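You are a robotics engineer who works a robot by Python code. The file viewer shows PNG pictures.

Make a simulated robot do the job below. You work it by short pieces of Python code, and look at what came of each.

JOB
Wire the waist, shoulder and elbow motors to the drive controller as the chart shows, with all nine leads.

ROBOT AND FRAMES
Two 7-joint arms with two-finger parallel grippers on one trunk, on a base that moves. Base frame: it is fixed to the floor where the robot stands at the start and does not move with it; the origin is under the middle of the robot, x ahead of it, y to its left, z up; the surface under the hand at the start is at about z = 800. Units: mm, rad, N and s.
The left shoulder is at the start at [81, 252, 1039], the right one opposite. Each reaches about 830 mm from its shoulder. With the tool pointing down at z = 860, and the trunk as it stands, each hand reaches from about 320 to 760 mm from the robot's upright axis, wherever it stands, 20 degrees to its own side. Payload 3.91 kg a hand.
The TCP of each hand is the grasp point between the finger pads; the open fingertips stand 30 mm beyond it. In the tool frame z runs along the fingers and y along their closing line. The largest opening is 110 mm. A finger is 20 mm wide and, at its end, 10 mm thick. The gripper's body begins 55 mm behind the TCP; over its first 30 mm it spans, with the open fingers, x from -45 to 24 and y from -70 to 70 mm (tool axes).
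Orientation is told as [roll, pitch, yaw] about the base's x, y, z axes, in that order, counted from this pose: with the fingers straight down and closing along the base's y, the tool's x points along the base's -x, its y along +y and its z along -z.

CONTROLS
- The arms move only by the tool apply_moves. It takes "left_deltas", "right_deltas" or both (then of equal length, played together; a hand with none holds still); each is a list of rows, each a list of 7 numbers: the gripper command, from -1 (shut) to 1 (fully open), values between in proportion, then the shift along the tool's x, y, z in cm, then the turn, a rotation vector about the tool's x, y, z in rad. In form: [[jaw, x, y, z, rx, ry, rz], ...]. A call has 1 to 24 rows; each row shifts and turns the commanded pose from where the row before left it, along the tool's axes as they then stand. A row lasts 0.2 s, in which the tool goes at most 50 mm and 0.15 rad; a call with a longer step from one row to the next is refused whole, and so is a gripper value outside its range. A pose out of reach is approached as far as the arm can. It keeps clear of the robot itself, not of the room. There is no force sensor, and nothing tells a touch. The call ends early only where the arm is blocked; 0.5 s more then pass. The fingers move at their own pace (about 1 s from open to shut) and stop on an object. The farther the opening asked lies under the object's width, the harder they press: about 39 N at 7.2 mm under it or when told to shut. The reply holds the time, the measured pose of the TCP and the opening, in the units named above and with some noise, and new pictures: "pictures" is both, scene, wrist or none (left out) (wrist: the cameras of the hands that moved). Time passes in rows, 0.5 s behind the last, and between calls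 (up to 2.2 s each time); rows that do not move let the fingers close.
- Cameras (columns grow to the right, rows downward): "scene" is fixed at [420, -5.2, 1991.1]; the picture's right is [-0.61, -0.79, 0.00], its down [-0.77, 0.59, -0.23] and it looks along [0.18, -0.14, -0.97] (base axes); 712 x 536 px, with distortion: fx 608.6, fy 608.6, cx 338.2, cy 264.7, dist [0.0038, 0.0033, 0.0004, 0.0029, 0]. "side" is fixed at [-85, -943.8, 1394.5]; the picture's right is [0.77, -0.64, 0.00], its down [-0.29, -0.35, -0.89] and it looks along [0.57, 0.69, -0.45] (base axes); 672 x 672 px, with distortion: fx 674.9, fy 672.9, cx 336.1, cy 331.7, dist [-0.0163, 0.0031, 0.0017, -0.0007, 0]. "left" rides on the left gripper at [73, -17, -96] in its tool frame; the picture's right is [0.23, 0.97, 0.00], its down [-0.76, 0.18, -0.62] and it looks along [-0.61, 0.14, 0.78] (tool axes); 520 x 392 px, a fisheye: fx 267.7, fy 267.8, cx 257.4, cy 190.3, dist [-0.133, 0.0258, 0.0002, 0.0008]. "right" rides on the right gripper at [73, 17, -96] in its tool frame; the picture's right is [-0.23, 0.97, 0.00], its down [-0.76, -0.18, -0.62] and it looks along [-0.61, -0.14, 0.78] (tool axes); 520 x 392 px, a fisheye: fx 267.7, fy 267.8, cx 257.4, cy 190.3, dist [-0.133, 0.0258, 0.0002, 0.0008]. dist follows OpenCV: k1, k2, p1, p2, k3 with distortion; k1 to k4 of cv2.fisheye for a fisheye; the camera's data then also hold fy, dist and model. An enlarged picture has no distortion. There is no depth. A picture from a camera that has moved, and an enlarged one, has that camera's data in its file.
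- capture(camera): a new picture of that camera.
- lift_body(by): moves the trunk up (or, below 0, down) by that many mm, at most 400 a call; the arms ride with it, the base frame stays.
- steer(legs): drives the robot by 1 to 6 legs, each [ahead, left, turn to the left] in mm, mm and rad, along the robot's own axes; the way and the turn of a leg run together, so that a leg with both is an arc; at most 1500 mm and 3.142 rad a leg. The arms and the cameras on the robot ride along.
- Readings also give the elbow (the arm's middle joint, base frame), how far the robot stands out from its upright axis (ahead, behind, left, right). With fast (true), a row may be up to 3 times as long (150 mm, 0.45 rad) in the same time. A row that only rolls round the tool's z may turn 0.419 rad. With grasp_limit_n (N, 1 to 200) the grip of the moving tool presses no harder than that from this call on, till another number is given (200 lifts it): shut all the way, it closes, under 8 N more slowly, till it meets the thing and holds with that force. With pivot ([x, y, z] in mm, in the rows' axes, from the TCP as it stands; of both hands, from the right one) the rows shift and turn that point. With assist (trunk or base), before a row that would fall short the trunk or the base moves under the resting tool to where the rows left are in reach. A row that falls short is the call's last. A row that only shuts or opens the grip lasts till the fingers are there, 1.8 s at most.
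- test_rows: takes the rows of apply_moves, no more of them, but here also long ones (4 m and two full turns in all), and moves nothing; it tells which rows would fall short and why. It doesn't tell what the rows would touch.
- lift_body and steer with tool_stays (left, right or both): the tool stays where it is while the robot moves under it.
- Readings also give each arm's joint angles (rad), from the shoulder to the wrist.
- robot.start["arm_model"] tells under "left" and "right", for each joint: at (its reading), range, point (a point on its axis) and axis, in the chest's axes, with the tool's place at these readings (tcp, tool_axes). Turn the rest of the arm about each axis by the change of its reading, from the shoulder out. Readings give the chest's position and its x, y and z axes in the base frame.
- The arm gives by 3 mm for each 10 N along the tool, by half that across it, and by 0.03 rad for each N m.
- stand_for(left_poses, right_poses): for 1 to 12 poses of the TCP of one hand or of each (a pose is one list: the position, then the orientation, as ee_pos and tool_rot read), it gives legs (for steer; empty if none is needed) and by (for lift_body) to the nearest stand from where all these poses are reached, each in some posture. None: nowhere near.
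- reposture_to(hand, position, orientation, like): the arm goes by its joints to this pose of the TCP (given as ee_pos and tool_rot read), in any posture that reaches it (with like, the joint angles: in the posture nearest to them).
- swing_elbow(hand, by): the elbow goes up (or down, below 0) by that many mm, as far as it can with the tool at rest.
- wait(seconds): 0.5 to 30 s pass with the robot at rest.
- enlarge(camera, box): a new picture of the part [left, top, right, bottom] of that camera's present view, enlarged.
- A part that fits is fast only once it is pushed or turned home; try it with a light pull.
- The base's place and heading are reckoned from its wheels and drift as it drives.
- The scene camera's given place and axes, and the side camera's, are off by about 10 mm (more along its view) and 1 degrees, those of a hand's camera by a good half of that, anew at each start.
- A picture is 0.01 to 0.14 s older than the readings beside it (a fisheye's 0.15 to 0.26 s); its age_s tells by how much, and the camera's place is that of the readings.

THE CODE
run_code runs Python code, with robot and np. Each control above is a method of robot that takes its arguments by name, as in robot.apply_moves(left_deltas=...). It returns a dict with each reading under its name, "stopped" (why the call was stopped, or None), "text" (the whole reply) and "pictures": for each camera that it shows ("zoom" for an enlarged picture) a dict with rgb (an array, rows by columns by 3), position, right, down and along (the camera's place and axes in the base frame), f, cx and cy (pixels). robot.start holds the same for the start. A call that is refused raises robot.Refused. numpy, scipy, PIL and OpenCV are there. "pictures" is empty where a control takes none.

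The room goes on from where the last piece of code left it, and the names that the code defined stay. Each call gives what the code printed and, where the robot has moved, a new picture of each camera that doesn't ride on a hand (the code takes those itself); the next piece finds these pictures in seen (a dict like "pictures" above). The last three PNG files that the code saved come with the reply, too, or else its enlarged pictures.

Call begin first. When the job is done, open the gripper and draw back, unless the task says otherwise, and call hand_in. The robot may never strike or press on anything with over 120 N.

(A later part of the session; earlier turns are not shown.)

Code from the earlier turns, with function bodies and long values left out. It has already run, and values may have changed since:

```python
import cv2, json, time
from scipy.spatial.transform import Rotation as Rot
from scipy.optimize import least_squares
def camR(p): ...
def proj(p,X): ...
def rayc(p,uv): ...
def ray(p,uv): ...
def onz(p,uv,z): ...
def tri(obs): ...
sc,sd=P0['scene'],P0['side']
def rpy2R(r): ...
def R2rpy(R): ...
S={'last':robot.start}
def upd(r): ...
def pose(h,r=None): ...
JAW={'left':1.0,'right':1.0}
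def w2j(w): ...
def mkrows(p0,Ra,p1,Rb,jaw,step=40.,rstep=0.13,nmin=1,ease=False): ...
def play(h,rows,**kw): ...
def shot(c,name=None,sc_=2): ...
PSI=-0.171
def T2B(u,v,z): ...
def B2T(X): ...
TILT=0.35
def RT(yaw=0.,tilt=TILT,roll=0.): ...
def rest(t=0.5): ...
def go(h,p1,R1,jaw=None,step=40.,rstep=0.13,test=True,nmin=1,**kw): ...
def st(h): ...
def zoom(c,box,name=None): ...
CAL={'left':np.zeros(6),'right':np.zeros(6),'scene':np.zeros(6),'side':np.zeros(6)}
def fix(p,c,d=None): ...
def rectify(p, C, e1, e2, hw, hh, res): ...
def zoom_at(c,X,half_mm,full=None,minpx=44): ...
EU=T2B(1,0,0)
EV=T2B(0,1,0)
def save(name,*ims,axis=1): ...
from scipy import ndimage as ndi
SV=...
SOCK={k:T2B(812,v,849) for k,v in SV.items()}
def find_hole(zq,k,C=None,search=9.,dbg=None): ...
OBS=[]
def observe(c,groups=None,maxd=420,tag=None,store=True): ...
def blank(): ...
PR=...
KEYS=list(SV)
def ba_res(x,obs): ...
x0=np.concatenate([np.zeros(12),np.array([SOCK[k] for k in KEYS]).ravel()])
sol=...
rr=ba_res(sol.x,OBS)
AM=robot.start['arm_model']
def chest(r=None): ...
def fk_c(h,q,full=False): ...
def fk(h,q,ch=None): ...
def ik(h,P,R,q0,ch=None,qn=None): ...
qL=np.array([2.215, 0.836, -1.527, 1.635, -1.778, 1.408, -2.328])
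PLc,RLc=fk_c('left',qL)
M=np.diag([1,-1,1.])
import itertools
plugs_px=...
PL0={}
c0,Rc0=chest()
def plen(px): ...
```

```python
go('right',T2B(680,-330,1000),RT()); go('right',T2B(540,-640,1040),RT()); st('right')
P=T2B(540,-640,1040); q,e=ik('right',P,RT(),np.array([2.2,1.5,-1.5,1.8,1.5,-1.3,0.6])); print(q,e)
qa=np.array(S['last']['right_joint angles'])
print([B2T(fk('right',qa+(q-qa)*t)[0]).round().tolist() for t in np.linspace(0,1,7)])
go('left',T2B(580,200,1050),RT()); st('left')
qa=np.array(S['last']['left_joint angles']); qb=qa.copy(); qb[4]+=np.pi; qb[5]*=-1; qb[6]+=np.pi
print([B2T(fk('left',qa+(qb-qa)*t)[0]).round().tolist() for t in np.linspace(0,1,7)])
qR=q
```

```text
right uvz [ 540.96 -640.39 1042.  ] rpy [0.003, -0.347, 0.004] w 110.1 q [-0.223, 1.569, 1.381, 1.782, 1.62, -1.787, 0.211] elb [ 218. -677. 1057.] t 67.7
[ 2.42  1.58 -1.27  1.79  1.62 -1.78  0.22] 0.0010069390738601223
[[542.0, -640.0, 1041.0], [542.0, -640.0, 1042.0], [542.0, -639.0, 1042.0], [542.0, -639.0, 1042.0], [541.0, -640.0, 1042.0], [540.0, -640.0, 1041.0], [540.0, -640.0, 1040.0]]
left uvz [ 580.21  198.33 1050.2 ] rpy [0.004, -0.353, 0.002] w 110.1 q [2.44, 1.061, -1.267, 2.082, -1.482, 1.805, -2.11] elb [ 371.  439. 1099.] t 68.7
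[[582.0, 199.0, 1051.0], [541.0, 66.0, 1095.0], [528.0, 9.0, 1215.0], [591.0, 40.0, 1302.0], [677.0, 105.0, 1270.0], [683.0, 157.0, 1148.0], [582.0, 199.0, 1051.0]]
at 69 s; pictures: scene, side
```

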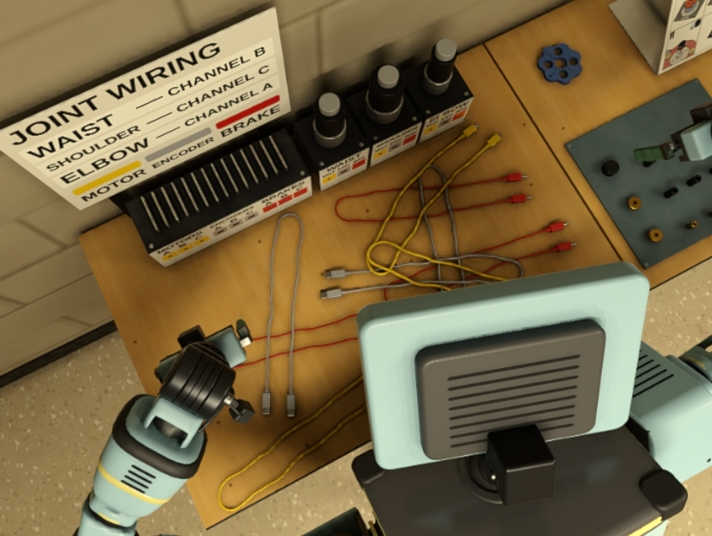

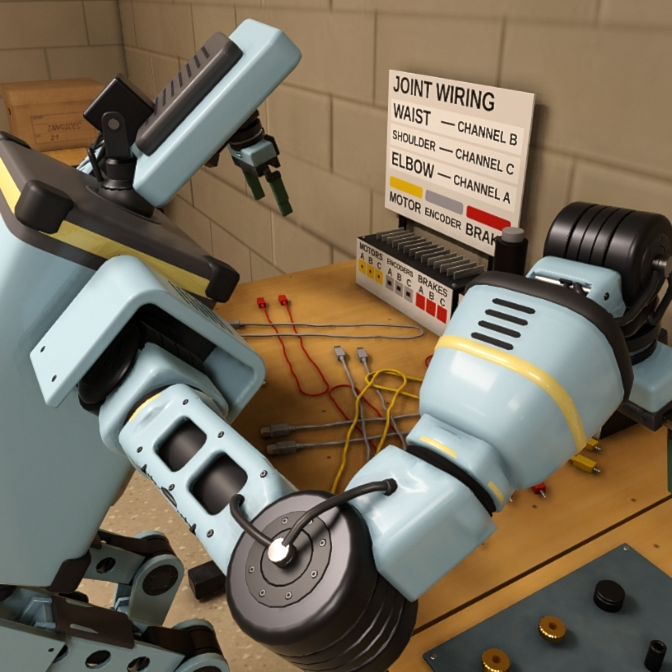

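```python
r=upd(robot.reposture_to(hand='right',position=P.tolist(),orientation=R2rpy(RT()).tolist(),like=qR.tolist())); print(r['stopped']); st('right')
go('left',T2B(560,380,1030),RT(0,0.6)); st('left')
qa=np.array(S['last']['left_joint angles']); qb=qa.copy(); qb[4]+=np.pi; qb[5]*=-1; qb[6]+=np.pi
print([B2T(fk('left',qa+(qb-qa)*t)[0]).round().tolist() for t in np.linspace(0,1,7)])
try:
    r=upd(robot.reposture_to(hand='left',position=T2B(560,380,1030).tolist(),orientation=R2rpy(RT(0,0.6)).tolist(),like=qb.tolist())); print(r['stopped']); st('left')
except robot.Refused as e: print('refused',e)
```

```text
None
right uvz [ 540.17 -640.52 1040.  ] rpy [-0.001, -0.347, 0.002] w 110.1 q [-0.225, 1.569, 1.379, 1.785, 1.618, -1.785, 0.215] elb [ 216. -675. 1055.] t 74.8
left uvz [ 559.1   375.82 1032.1 ] rpy [-0.008, -0.603, 0.001] w 110.1 q [2.285, 1.623, -1.189, 2.105, -1.59, 1.477, -2.653] elb [ 203.  495. 1050.] t 76.3
[[562.0, 377.0, 1031.0], [573.0, 264.0, 1093.0], [576.0, 233.0, 1200.0], [602.0, 290.0, 1268.0], [637.0, 370.0, 1240.0], [635.0, 404.0, 1134.0], [562.0, 377.0, 1031.0]]
None
left uvz [ 561.02  380.01 1028.8 ] rpy [-0.001, -0.599, 0.002] w 110.1 q [2.243, 1.628, -1.152, 2.101, 1.546, -1.475, 0.483] elb [ 199.  495. 1053.] t 83.4
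at 83 s; pictures: scene, side
```

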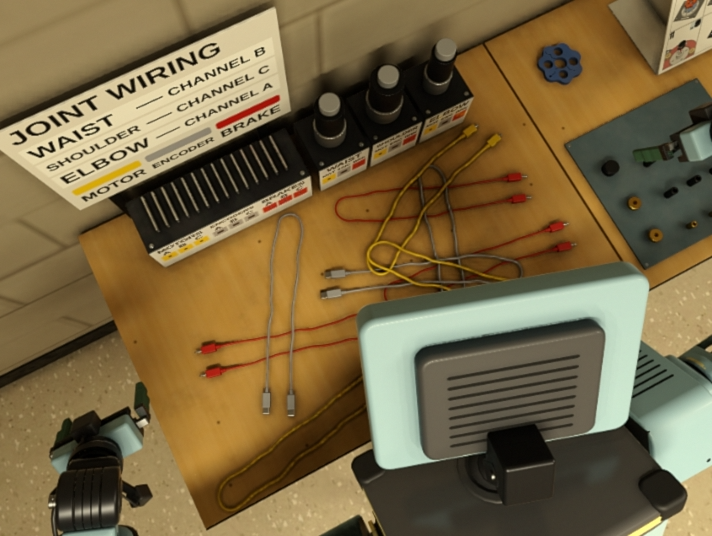

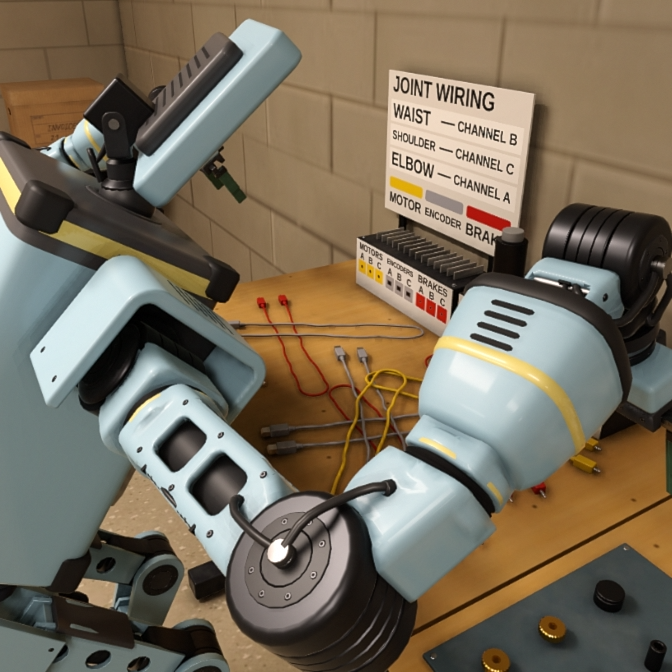

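```python
P=T2B(560,-480,1030); q,e=ik('right',P,RT(0.5),np.array([2.3,1.2,-1.3,2.0,1.5,-1.6,0.2])); print(q,e)
qa=np.array(S['last']['right_joint angles'])
print([B2T(fk('right',qa+(q-qa)*t)[0]).round().tolist() for t in np.linspace(0,1,7)])
try:
    r=upd(robot.reposture_to(hand='right',position=P.tolist(),orientation=R2rpy(RT(0.5)).tolist(),like=q.tolist())); print(r['stopped'],r['text'][:100]); st('right')
except robot.Refused as e: print('refused',e)
```

```text
[ 2.35  1.39 -1.23  2.02  1.79 -1.69  0.18] 0.0004086403116824255
[[542.0, -639.0, 1039.0], [539.0, -627.0, 1030.0], [543.0, -605.0, 1020.0], [550.0, -574.0, 1014.0], [558.0, -539.0, 1015.0], [562.0, -505.0, 1021.0], [560.0, -480.0, 1030.0]]
None clock: 89.7
left_ee_pos: [617.2, 279.1, 1029.8]
left_tool_rot: [-0.001, -0.598, -0.17]
left_width: 1
right uvz [ 559.89 -481.45 1030.  ] rpy [-0.001, -0.347, 0.496] w 110.1 q [2.149, 1.375, -1.019, 2.023, 1.758, -1.717, 0.19] elb [ 280. -665. 1058.] t 89.7
at 90 s; pictures: scene, side
```

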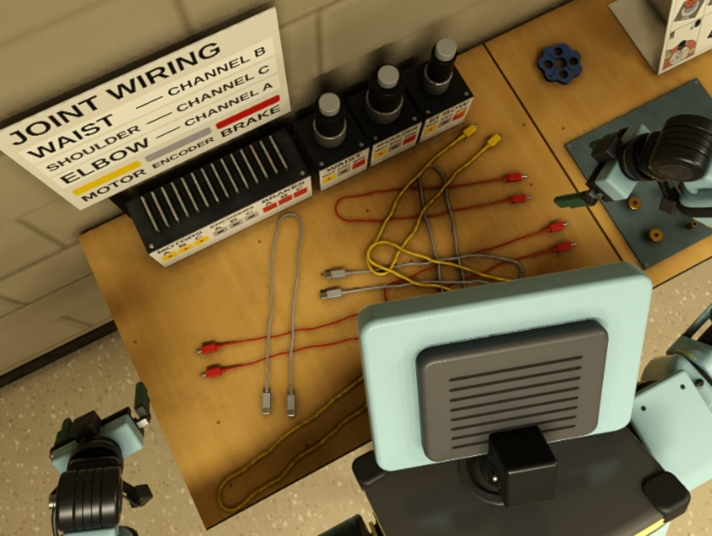

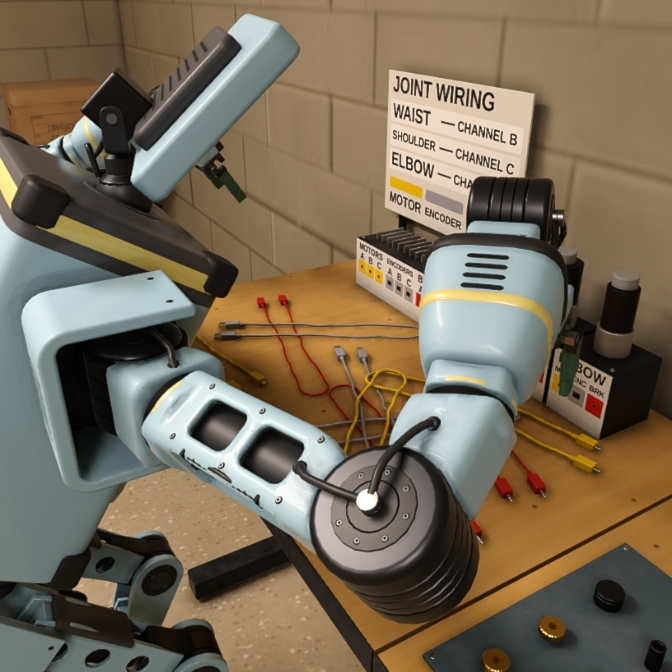

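```python
def grip(h,w,n=1,**kw):
    JAW[h]=w2j(w); return play(h,[[JAW[h],0,0,0,0,0,0]]*n,**kw)
def tool2w(h,X,r=None):
    p,R=pose(h,r); return p+np.atleast_2d(X)@R.T
def draw(im,p,segs,col=(0,255,255),s=1,th=1):
    for a,b in segs:
        pts=proj(p,np.linspace(a,b,8)); pts=(pts+0.5)*s-0.5
        if np.abs(pts).max()>1e4: continue
        cv2.polylines(im,[np.round(pts*16).astype(np.int32)],False,col,th,cv2.LINE_AA,4)
    return im
def up(p,s=2): return cv2.resize(p['rgb'],None,fx=s,fy=s,interpolation=cv2.INTER_CUBIC)
def flip(im): return np.ascontiguousarray(im[::-1,::-1])
def gam(im,g=0.7): return (255*(im/255.)**g).astype(np.uint8)
def finger_segs(h,w=None):
    w=S['last'][h+'_width'] if w is None else w; sg=[]
    for s in(1,-1):
        y=s*w/2
        c=tool2w(h,[[10,y,-20],[10,y,30],[-10,y,30],[-10,y,-20],[10,y+s*10,30],[10,y+s*10,10]])
        sg+=[(c[0],c[1]),(c[1],c[2]),(c[2],c[3]),(c[1],c[4]),(c[4],c[5])]
    return sg
go('left',T2B(560,200,930),RT(0)); grip('left',30); rest(); st('left')
z=zoom_at('left',tool2w('left',[0,0,15])[0],40); q=fix(z,'left')
im=gam(up(z)); draw(im,q,finger_segs('left'),s=2); draw(im,z,finger_segs('left'),(255,0,255),s=2); save('a',flip(im))
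```

```text
left uvz [560.47 201.01 929.5 ] rpy [0.0, -0.35, 0.003] w 30.6 q [2.18, 1.203, -1.346, 2.32, 1.429, -1.59, 1.105] elb [ 342.  459. 1048.] t 92.8
at 93 s; pictures: scene, side, a.png
```

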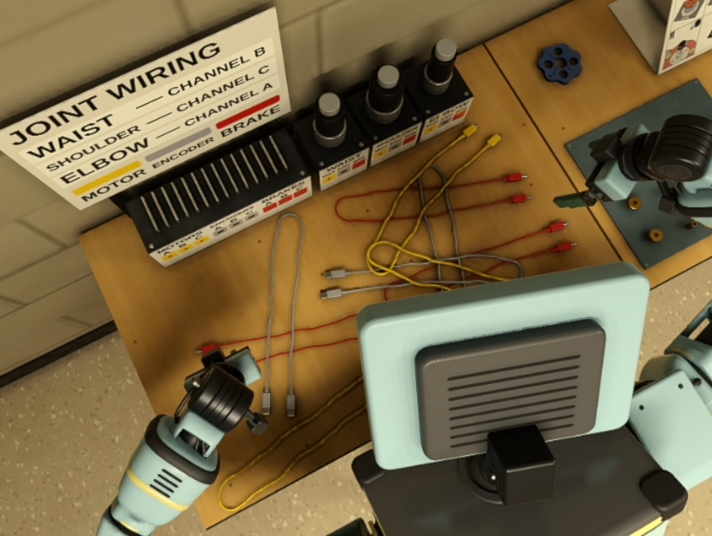

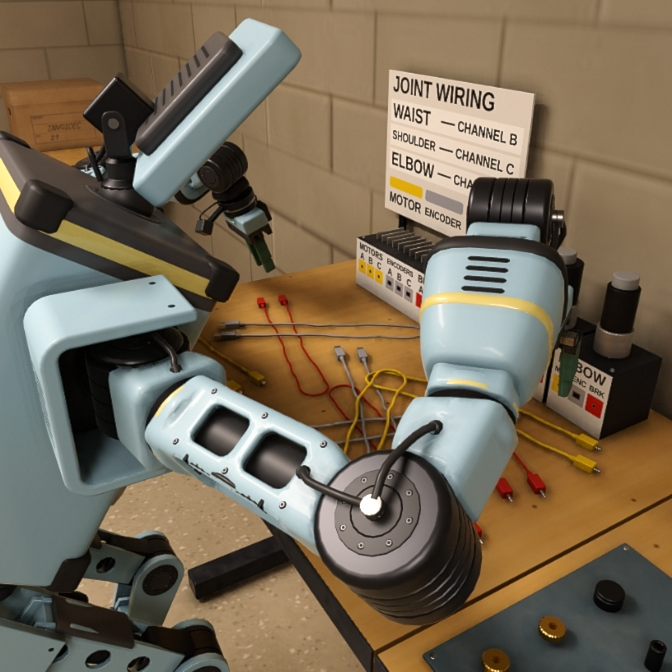

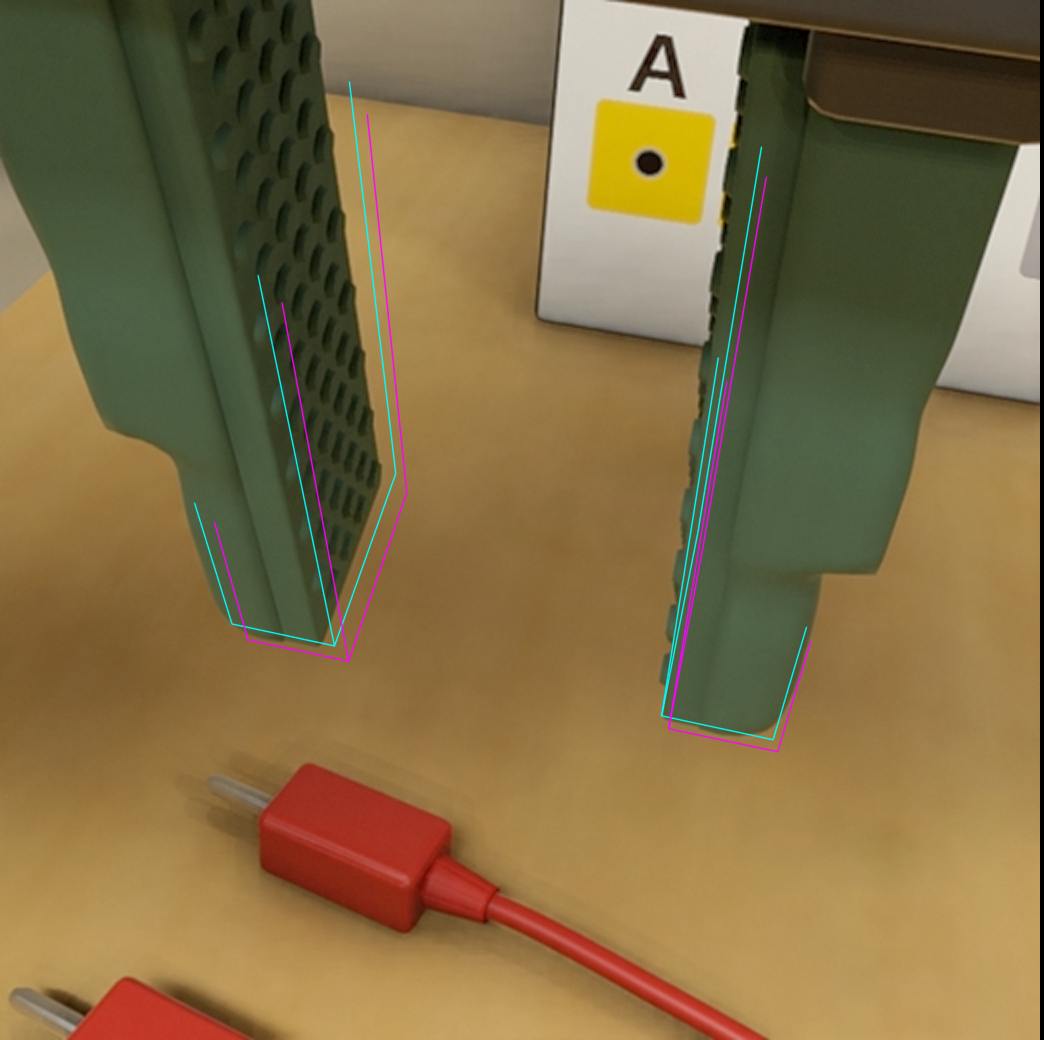

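```python
ZT=800.
VIEWS={}
def look_pose(X,yaw,back=30,upz=70,tilt=TILT):
    d=np.cos(yaw)*EU+np.sin(yaw)*EV
    return np.array([X[0],X[1],ZT+upz])-d*back, RT(yaw,tilt)
grip('left',80)
for k,(X,yws) in {'R3a':(T2B(622,239,807),[0,0.7,1.35]),'G3a':(T2B(483,182,807),[0.9,0.1,-0.8]),'Y3a':(T2B(439,-27,807),[-0.3,-0.9,-1.4])}.items():
    VIEWS[k]=[]
    for yw in yws:
        P,R=look_pose(X,yw,back=0,upz=75)
        go('left',P,R); rest(0.6); st('left')
        VIEWS[k].append(zoom_at('left',X,34))
for k,n in zip(VIEWS,'abc'): save(n,*[flip(gam(v['rgb'])) for v in VIEWS[k]])
```

```text
left uvz [623.86 238.84 877.1 ] rpy [0.001, -0.352, 0.002] w 79.7 q [2.053, 1.19, -1.396, 2.091, 1.3, -1.438, 0.908] elb [ 343.  456. 1027.] t 95.3
left uvz [619.98 236.04 873.3 ] rpy [0.003, -0.348, 0.692] w 79.7 q [2.068, 1.063, -1.419, 2.07, 1.222, -1.696, 1.66] elb [ 384.  437. 1024.] t 97.6
left uvz [620.79 240.75 875.3 ] rpy [-0.006, -0.348, 1.353] w 79.7 q [2.129, 0.955, -1.499, 1.93, 1.309, -1.855, 2.283] elb [ 410.  417. 1038.] t 99.8
Traceback (most recent call last):
  File "code21", line 12, in <module>
    go('left',P,R); rest(0.6); st('left')
    ~~^^^^^^^^^^^^
  File "code10", line 14, in go
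    if 'every row is in reach' not in t['text']: raise RuntimeError(t['text'])
                                                 ^^^^^^^^^^^^^^^^^^^^^^^^^^^^^
RuntimeError: left hand would fall short: row 4 (row 4: joint 4 at its end (1 is at the shoulder); short by 4.0 mm and 0.017 rad; the last pose is in reach with the trunk moved by 50.0 mm; with assist the robot looks for a place from which the rows are in reach)
at 100 s; pictures: scene, side, 223_zoom.png, 228_zoom.png, 233_zoom.png
```

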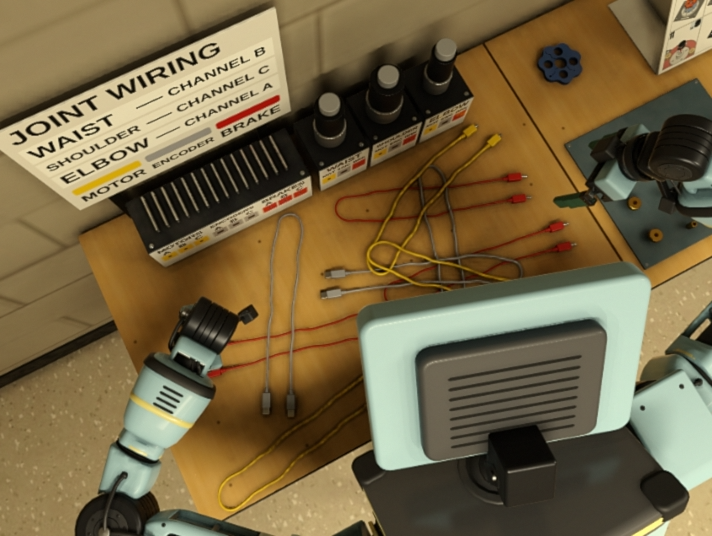

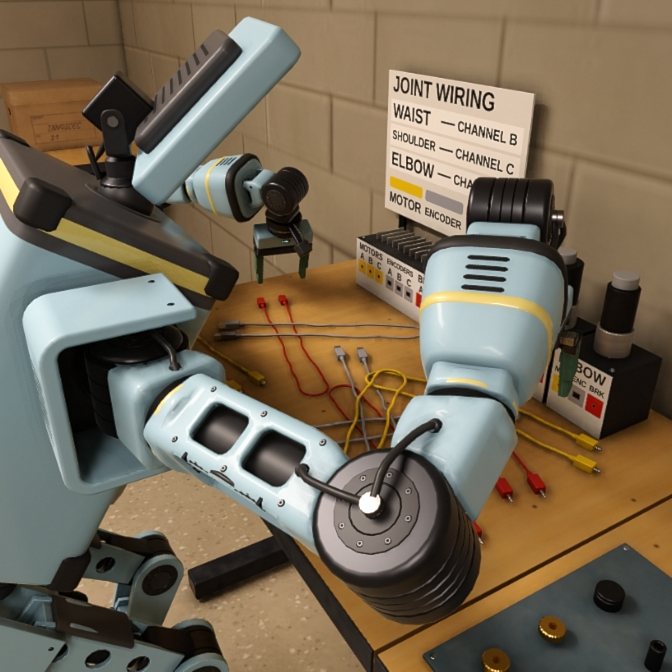

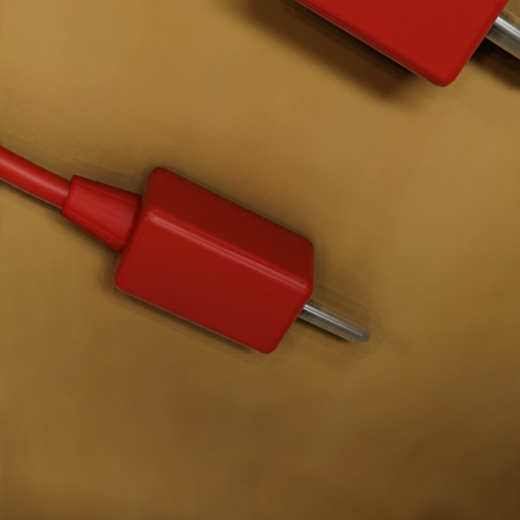

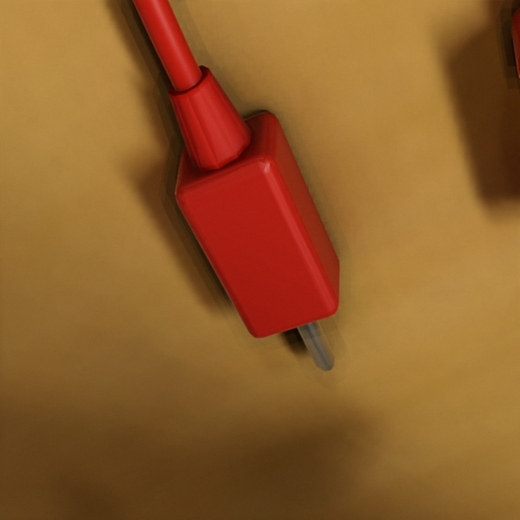

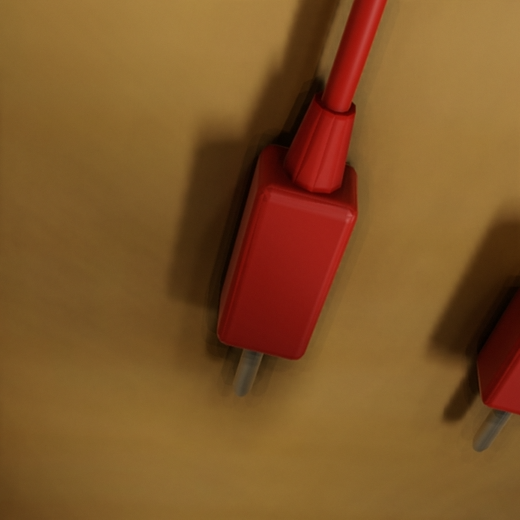

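```python
go('left',T2B(580,220,920),RT(0.3))
r=upd(robot.lift_body(by=60)); print(r['stopped'],B2T(r['chest position']),r['chest axes'][0]); st('left'); st('right')
for k,(X,yws) in {'G3a':(T2B(483,182,807),[0.4,-0.4,-1.2]),'Y3a':(T2B(439,-27,807),[-0.2,-0.8,-1.4])}.items():
    VIEWS[k]=[]
    for yw in yws:
        P,R=look_pose(X,yw,back=0,upz=75)
        try: go('left',P,R)
        except RuntimeError as e: print(k,yw,e); continue
        rest(0.6); st('left')
        VIEWS[k].append(zoom_at('left',X,34))
for k,n in zip(VIEWS,'abc'):
    if VIEWS[k]: save(n,*[flip(gam(v['rgb'])) for v in VIEWS[k]])
```

```text
None [ 166.3   -90.93 1110.  ] [0.8553, -0.1487, -0.4964]
left uvz [581.09 219.69 979.2 ] rpy [0.007, -0.348, 0.299] w 79.7 q [1.627, 1.03, -0.817, 2.204, 1.222, -1.906, 1.255] elb [ 362.  436. 1033.] t 103.3
right uvz [ 560.74 -479.88 1088.8 ] rpy [0.005, -0.351, 0.497] w 110.1 q [1.653, 1.215, -0.471, 1.991, 1.639, -1.913, 0.208] elb [ 311. -649. 1070.] t 103.3
G3a 0.4 left hand would fall short: row 4 (row 4: joint 4 at its end (1 is at the shoulder); short by 24.0 mm and 0.017 rad; the last pose is in reach with the trunk moved by 50.0 mm; with assist the robot looks for a place from which the rows are in reach)
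G3a -0.4 left hand would fall short: row 6 (row 6: joint 4 at its end (1 is at the shoulder); short by 22.0 mm and 0.105 rad; the last pose is in reach with the trunk moved by 50.0 mm; with assist the robot looks for a place from which the rows are in reach)
left uvz [482.04 182.69 876.6 ] rpy [0.0, -0.352, -1.203] w 79.7 q [1.293, 1.36, -0.885, 2.395, 1.475, -1.271, -0.237] elb [ 262.  483. 1047.] t 106.6
Y3a -0.2 left hand would fall short: row 3, 4, 5, 6, 7, 8 (row 3: joint 4 at its end (1 is at the shoulder); short by 26.0 mm and 0.122 rad; another posture of the arm reaches the last pose; with assist the robot looks for a place from which the rows are in reach)
Y3a -0.8 left hand would fall short: row 3, 4, 5, 6 (row 3: joint 4 at its end (1 is at the shoulder); short by 29.0 mm and 0.052 rad; another posture of the arm reaches the last pose; with assist the robot looks for a place from which the rows are in reach)
left uvz [439.48 -28.02 876.2 ] rpy [0.003, -0.351, -1.396] w 79.7 q [1.477, 0.583, -1.14, 2.44, 1.171, -1.648, 0.264] elb [430. 323. 941.] t 109.0
at 109 s; pictures: scene, side, a.png, b.png, c.png
```

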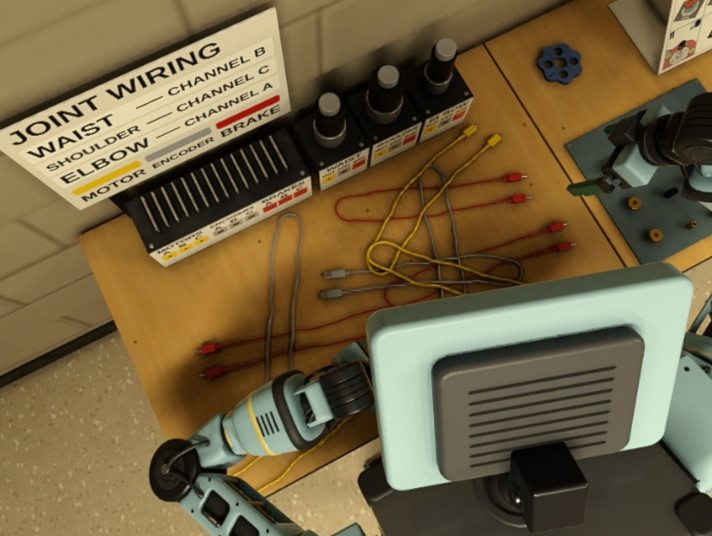

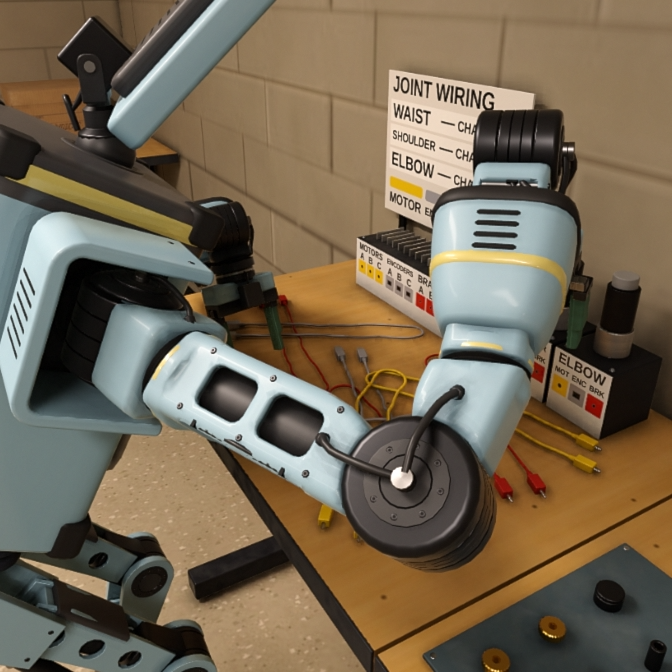

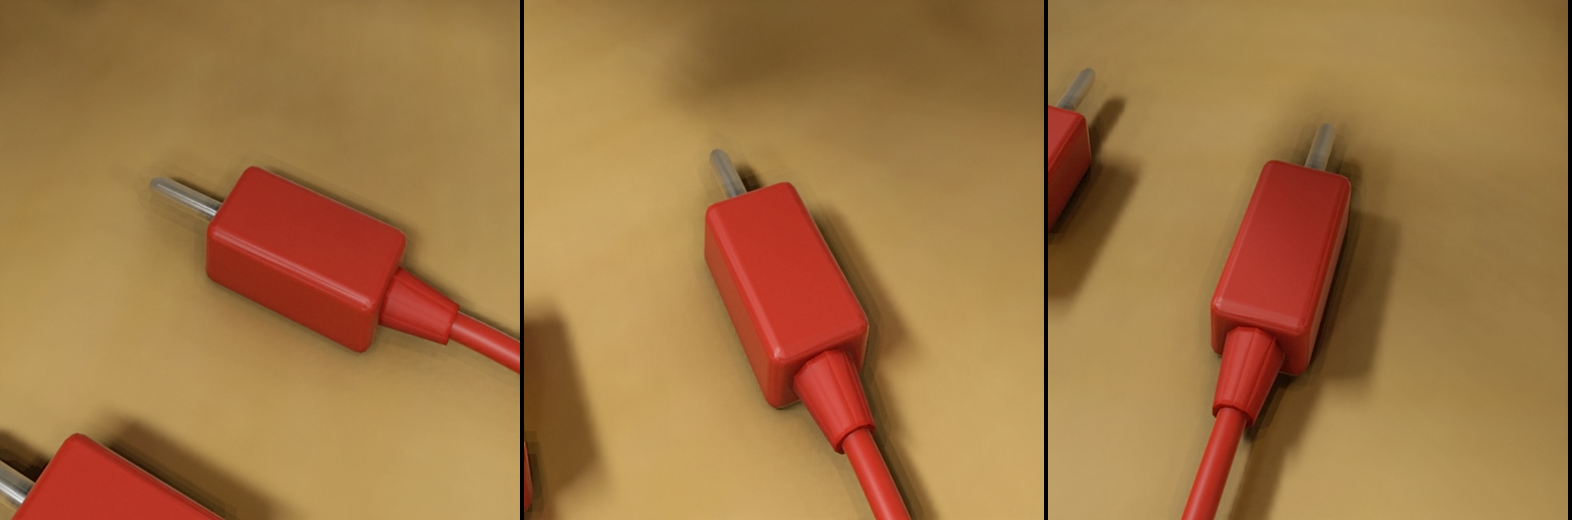

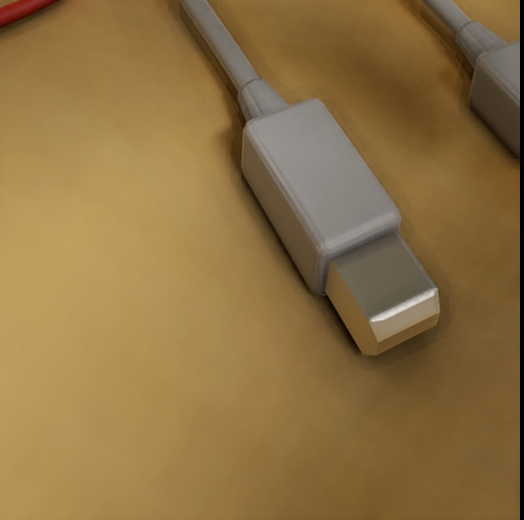

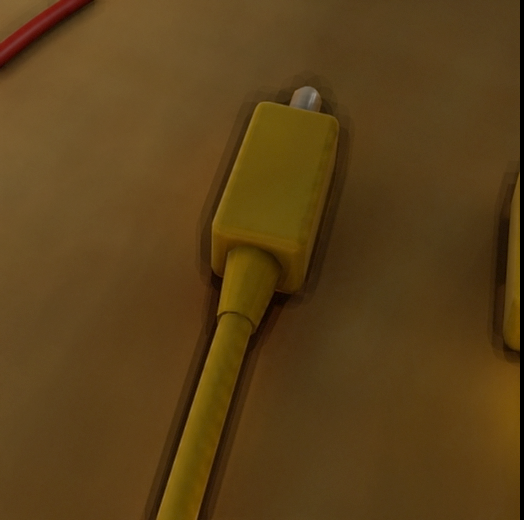

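```python
DIM={k:np.array([28.,14.,12.]) for k in 'meb'}; RR_=1.2
def box_sil(C,R,dim,cam,n=12,r=None):
    r=RR_ if r is None else r; h=np.array(dim)/2-r; o=R.T@(cam-C); P=[];Tg=[];N=[];ID=[]
    for a in range(3):
        b,c=(a+1)%3,(a+2)%3
        for sb in(1,-1):
            for sc_ in(1,-1):
                e=np.zeros(3); e[b]=sb*h[b]; e[c]=sc_*h[c]; v=o-e; v[a]=0; L=np.linalg.norm(v); v/=L
                t=np.zeros(3); t[a]=1; w=np.cross(t,v)
                for s in(1,-1):
                    nn=s*w*np.sqrt(1-(r/L)**2)+v*r/L
                    if nn[b]*sb>=0 and nn[c]*sc_>=0:
                        for x in np.linspace(-0.92,0.92,n):
                            q=np.zeros(3); q[a]=x; q[b]=sb; q[c]=sc_
                            ID.append(q); N.append(nn); Tg.append(t)
    return np.array(ID),np.array(N),np.array(Tg)
def sil_pts(C,R,dim,ID,N,r=None):
    r=RR_ if r is None else r
    return C+((ID*(np.array(dim)/2-r))+N*r)@R.T
def score(rgb,typ):
    f=rgb.astype(np.float32)+6; R_,G_,B_=f[...,0],f[...,1],f[...,2]
    if typ=='b': return (R_-G_)/(R_+G_)
    if typ=='m': return (G_-B_)/(R_+B_)
    return B_/R_
def edges_at(p,typ,uv,nrm,k):
    s=np.arange(-k,k+0.01,0.5); tg=np.stack([-nrm[:,1],nrm[:,0]],1)
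    f=p['rgb'].astype(np.float32); acc=0
    for o in(-2,-1,0,1,2):
        X=(uv[:,None,:]+s[None,:,None]*nrm[:,None,:]+o*tg[:,None,:]).astype(np.float32)
        acc=acc+cv2.remap(f,X[...,0],X[...,1],cv2.INTER_LINEAR,borderMode=cv2.BORDER_REPLICATE)
    pr_=acc/5; sc=score(pr_,typ)
    g=-ndi.gaussian_filter1d(sc,2.0,axis=1,order=1,mode='nearest')
    gi=np.linalg.norm(ndi.gaussian_filter1d(np.log(pr_+12),1.5,axis=1,order=1,mode='nearest'),axis=2)
    g=np.maximum(g,0) if k>4 else np.abs(g)
    G=g*gi if k>4 else gi*(0.3+g/(g.max(1,keepdims=True)+1e-6))
    j=np.clip(G.argmax(1),1,len(s)-2); i=np.arange(len(j)); a,b,c=G[i,j-1],G[i,j],G[i,j+1]
    off=s[j]+0.5*np.clip((a-c)/(2*(a-2*b+c)-1e-12),-1,1)
    ins=pr_[i,np.maximum(j-5,0)]; green=(ins[:,1]>ins[:,0]*1.12)
    inside=(uv[:,0]>2)&(uv[:,1]>2)&(uv[:,0]<p['rgb'].shape[1]-3)&(uv[:,1]<p['rgb'].shape[0]-3)
    return off,(gi[i,j]>0.012)&~green&inside&(j>1)&(j<len(s)-2)
def collect(p,typ,C,R,dim,k,occl=None):
    ID,N,Tg=box_sil(C,R,dim,p['position']); X=sil_pts(C,R,dim,ID,N); uv=proj(p,X)
    t=proj(p,X+Tg@R.T*0.5)-uv; nr=np.stack([-t[:,1],t[:,0]],1); nr/=np.linalg.norm(nr,axis=1,keepdims=True)
    nr*=np.sign(((proj(p,X+N@R.T*0.5)-uv)*nr).sum(1))[:,None]
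    off,ok=edges_at(p,typ,uv,nr,k)
    # drop samples behind the boot and cable
    ax=proj(p,C+np.outer(np.linspace(-dim[0]/2,-dim[0]/2-22,23),R[:,0])); rad=np.r_[np.linspace(4.8,3.4,11),np.full(12,2.8)]*p['f']/np.linalg.norm(C-p['position'])*1.08
    ok&=~(np.linalg.norm(uv[:,None]-ax[None],axis=2)<rad).any(1)
    if occl is not None: ok&=~occl(X)
    return dict(ID=ID[ok],N=N[ok],uv=(uv+off[:,None]*nr)[ok],nr=nr[ok])
def sil_res(p,E,C,R,dim): return ((proj(p,sil_pts(C,R,dim,E['ID'],E['N']))-E['uv'])*E['nr']).sum(1)
def Rz(yaw,pitch=0.,roll=0.): return Rot.from_euler('ZYX',[PSI+yaw,-pitch,roll]).as_matrix()
PIN={'m':(9.5,2.75),'b':(14.,1.75),'e':(12.,6.,4.)}
def plug_overlay(p,typ,C,R,dim=None,s=2,Es=None,g=0.7,im=None):
    dim=DIM[typ] if dim is None else dim
    if im is None: im=gam(up(p,s),g)
    ID,N,Tg=box_sil(C,R,dim,p['position'],n=2); X=sil_pts(C,R,dim,ID,N)
    sg=[(X[i],X[i+1]) for i in range(0,len(X),2)]; a=C+R[:,0]*dim[0]/2; b=a+R[:,0]*PIN[typ][0]
    if typ=='e':
        cs=[R[:,1]*PIN['e'][1]*i+R[:,2]*PIN['e'][2]*j for i,j in((1,1),(1,-1),(-1,-1),(-1,1))]
        sg+=[(b+cs[i],b+cs[(i+1)%4]) for i in range(4)]+[(a+c,b+c) for c in cs]
    else:
        w=np.cross(R[:,0],b-p['position']); w*=PIN[typ][1]/np.linalg.norm(w)
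        sg+=[(a+w,b+w),(a-w,b-w),(b-w,b+w)]
    draw(im,p,sg,s=s)
    if Es is not None:
        for u in Es['uv']: cv2.circle(im,tuple(np.round(((u+.5)*s-.5)*16).astype(int)),20,(255,0,255),-1,cv2.LINE_AA,4)
    return im
def coarse_table(p,typ,X0,yaw0,zc=None,rng=14,dyaw=0.45):
    # exhaustive search of the housing's silhouette in a picture rectified to the plug's mid height
    zc=ZT+DIM[typ][2]/2 if zc is None else zc; C0=np.array([X0[0],X0[1],zc]); res=0.4; hw=rng+30
    sc=score(rectify(p,C0,EU,EV,hw,hw,res),typ); v=rectify(p,C0,EU,EV,hw,hw,res).max(2)>0
    bg=np.median(sc[v]); hi=np.percentile(sc[v],96); m=np.clip((sc-bg)/(hi-bg),0,1)*v; best=None; n=int(2*28/res)+1
    for yw in yaw0+np.arange(-dyaw,dyaw+.01,0.05):
        R=Rz(yw); cs=C0+(np.array(list(itertools.product([1,-1],repeat=3)))*(DIM[typ]/2-0.3))@R.T
        o=p['position']; cs=o+(cs-o)*((zc-o[2])/(cs[:,2]-o[2]))[:,None]; px=np.stack([(cs-C0)@EU,(cs-C0)@EV],1)/res+(n-1)/2
        T=np.zeros((n,n),np.uint8); cv2.fillConvexPoly(T,cv2.convexHull(np.round(px*16).astype(np.int32)),1,cv2.LINE_8,4)
        D=cv2.dilate(T,np.ones((11,11),np.uint8))-T; K=T/T.sum()-D/D.sum()
        c=cv2.matchTemplate(m.astype(np.float32),K.astype(np.float32),cv2.TM_CCORR); _,mx,_,loc=cv2.minMaxLoc(c)
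        if best is None or mx>best[0]: best=(mx,yw,C0+EU*(loc[0]-(c.shape[1]-1)/2)*res+EV*(loc[1]-(c.shape[0]-1)/2)*res)
    return best
ps=[fix(v,'left') for v in VIEWS['R3a']]
ini=[coarse_table(p,'b',T2B(622,239,807),1.35) for p in ps]
for i in ini: print(round(i[0],2),round(i[1],2),B2T(i[2]))
x=np.r_[28,14,12,ini[0][1],np.concatenate([i[2] for i in ini])]
for k in(16,10,6,3,3):
    Es=[collect(p,'b',x[4+3*i:7+3*i],Rz(x[3]),x[:3],k) for i,p in enumerate(ps)]
    def f(x):
        Cs=x[4:].reshape(-1,3)
        return np.concatenate([sil_res(p,E,C,Rz(x[3]),x[:3]) for p,E,C in zip(ps,Es,Cs)]+[(Cs-Cs.mean(0)).ravel()*0.7])
    s_=least_squares(f,x,loss='soft_l1',f_scale=0.5); x=s_.x
    print(k,x[:4],B2T(x[4:].reshape(-1,3)).round(1).tolist(),np.median(np.abs(s_.fun)))
save('a',*[flip(plug_overlay(p,'b',x[4+3*i:7+3*i],Rz(x[3]),x[:3],Es=Es[i])[140:840,200:800]) for i,p in enumerate(ps)])
```

```text
0.79 1.35 [617.8 231.6 806. ]
0.77 1.35 [615.  231.6 806. ]
0.68 1.35 [617.  231.2 806. ]
16 [27.24 14.25 12.66  1.35] [[616.8, 231.8, 807.4], [614.7, 231.3, 806.3], [617.0, 232.5, 804.9]] 0.3067350497341793
10 [27.27 14.22 12.66  1.35] [[616.7, 231.8, 807.6], [614.6, 231.2, 806.5], [616.9, 232.5, 804.8]] 0.28237042559593534
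6 [27.25 14.21 12.66  1.35] [[616.7, 231.8, 807.6], [614.6, 231.2, 806.5], [616.9, 232.5, 804.8]] 0.28001785919188554
3 [27.25 14.25 12.63  1.35] [[616.7, 231.8, 807.6], [614.7, 231.3, 806.3], [617.0, 232.3, 805.0]] 0.23687380201481795
3 [27.26 14.34 12.55  1.35] [[616.8, 231.8, 807.4], [614.9, 231.5, 806.0], [617.1, 232.1, 805.4]] 0.22364720481981112
at 109 s; pictures: a.png
```

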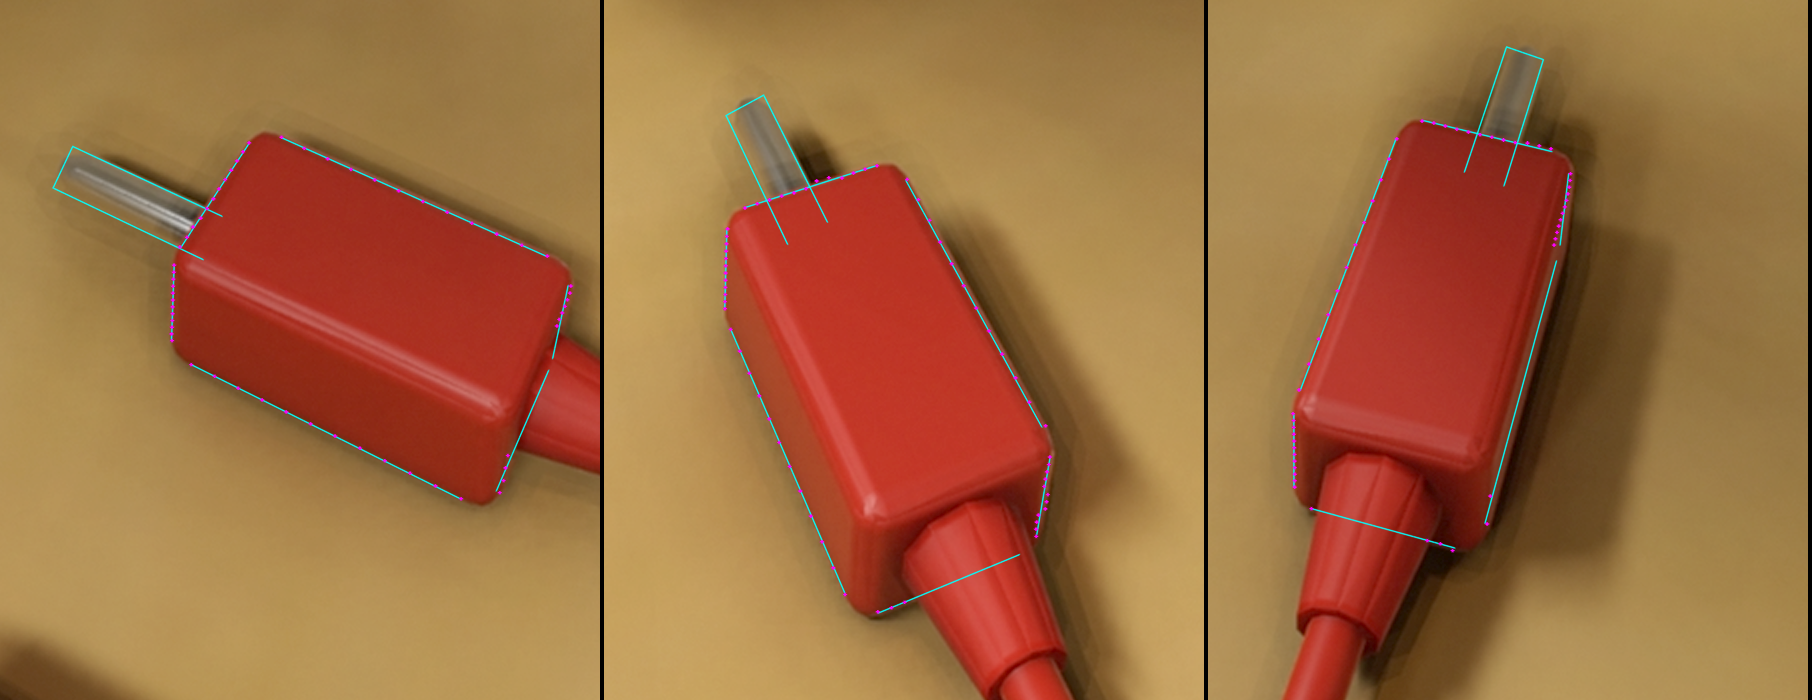

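```python
def edges_at(p,typ,uv,nrm,k):
    s=np.arange(-k-6,k+6.01,0.5); tg=np.stack([-nrm[:,1],nrm[:,0]],1)
    f=p['rgb'].astype(np.float32); acc=0
    for o in(-2,-1,0,1,2):
        X=(uv[:,None,:]+s[None,:,None]*nrm[:,None,:]+o*tg[:,None,:]).astype(np.float32)
        acc=acc+cv2.remap(f,X[...,0],X[...,1],cv2.INTER_LINEAR,borderMode=cv2.BORDER_REPLICATE)
    pr_=acc/5; sc=score(pr_,typ)
    g=-ndi.gaussian_filter1d(sc,2.5,axis=1,order=1,mode='nearest')
    if k<=4: g=np.abs(g)
    g[:,:12]=0; g[:,-12:]=0
    J=g.argmax(1); off=np.zeros(len(uv)); ok=np.zeros(len(uv),bool)
    for i,j in enumerate(J):
        if j<=12 or j>=len(s)-13 or g[i,j]<0.004: continue
        ci=pr_[i,j-7:j-3].mean(0); co=pr_[i,j+4:j+8].mean(0); d=ci-co
        if np.linalg.norm(d)<8 or ci[1]>ci[0]*1.12: continue
        a=np.clip((pr_[i,j-4:j+5]-co)@d/(d@d),0,1)
        off[i]=s[j-4]-0.25+0.5*a.sum(); ok[i]=True
    inside=(uv[:,0]>2)&(uv[:,1]>2)&(uv[:,0]<p['rgb'].shape[1]-3)&(uv[:,1]<p['rgb'].shape[0]-3)
    return off,ok&inside
for k in(10,6,4,4):
    Es=[collect(p,'b',x[4+3*i:7+3*i],Rz(x[3]),x[:3],k) for i,p in enumerate(ps)]
    def f(x):
        Cs=x[4:].reshape(-1,3)
        return np.concatenate([sil_res(p,E,C,Rz(x[3]),x[:3]) for p,E,C in zip(ps,Es,Cs)]+[(Cs-Cs.mean(0)).ravel()*0.7])
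    s_=least_squares(f,x,loss='soft_l1',f_scale=0.5); x=s_.x
    print(k,x[:4],B2T(x[4:].reshape(-1,3)).round(1).tolist(),np.median(np.abs(s_.fun)))
ims=[flip(plug_overlay(p,'b',x[4+3*i:7+3*i],Rz(x[3]),x[:3],Es=Es[i])[140:840,200:800]) for i,p in enumerate(ps)]
DIM['b']=x[:3].copy(); DIM['m']=x[:3].copy(); DIM['e']=x[:3].copy()
im2=[]
for key,typ,X0,yw in(('G3a','e',T2B(478,176,807),2.68),('Y3a','m',T2B(436,-30,807),-1.35)):
    p=fix(VIEWS[key][0],'left'); b=coarse_table(p,typ,X0,yw); y=np.r_[DIM[typ],b[1],b[2]]
    for k in(16,10,6,4,4):
        E=collect(p,typ,y[4:],Rz(y[3]),y[:3],k)
        s_=least_squares(lambda y:np.r_[sil_res(p,E,y[4:],Rz(y[3]),y[:3]),(y[6]-y[2]/2-ZT)*1.0],y,loss='soft_l1',f_scale=0.5); y=s_.x
    print(key,b[:2],y[:4],B2T(y[4:]),np.median(np.abs(s_.fun)))
    im2.append(flip(plug_overlay(p,typ,y[4:],Rz(y[3]),y[:3],Es=E)[280:980,120:720]))
save('a',*ims); save('b',*im2)
```

```text
10 [27.36 14.33 12.69  1.35] [[616.7, 231.8, 807.7], [614.6, 231.1, 806.6], [617.0, 232.4, 804.9]] 0.33662866939266206
6 [27.34 14.3  12.71  1.35] [[616.7, 231.8, 807.7], [614.5, 230.9, 806.9], [616.9, 232.6, 804.7]] 0.3142812577333153
4 [27.33 14.33 12.68  1.35] [[616.7, 231.8, 807.7], [614.6, 231.1, 806.7], [617.0, 232.5, 804.8]] 0.32848070046835953
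4 [27.35 14.34 12.68  1.35] [[616.7, 231.8, 807.6], [614.6, 231.0, 806.7], [617.0, 232.5, 804.8]] 0.3038407847108854
G3a (0.6458471417427063, np.float64(2.68)) [27.89 14.94 12.26  2.66] [480.38 172.21 806.13] 0.1160812521914399
Y3a (0.7349299192428589, np.float64(-1.4000000000000001)) [27.3  14.84 12.9  -1.4 ] [440.04 -32.75 806.45] 0.15779329637411985
at 109 s; pictures: a.png, b.png
```

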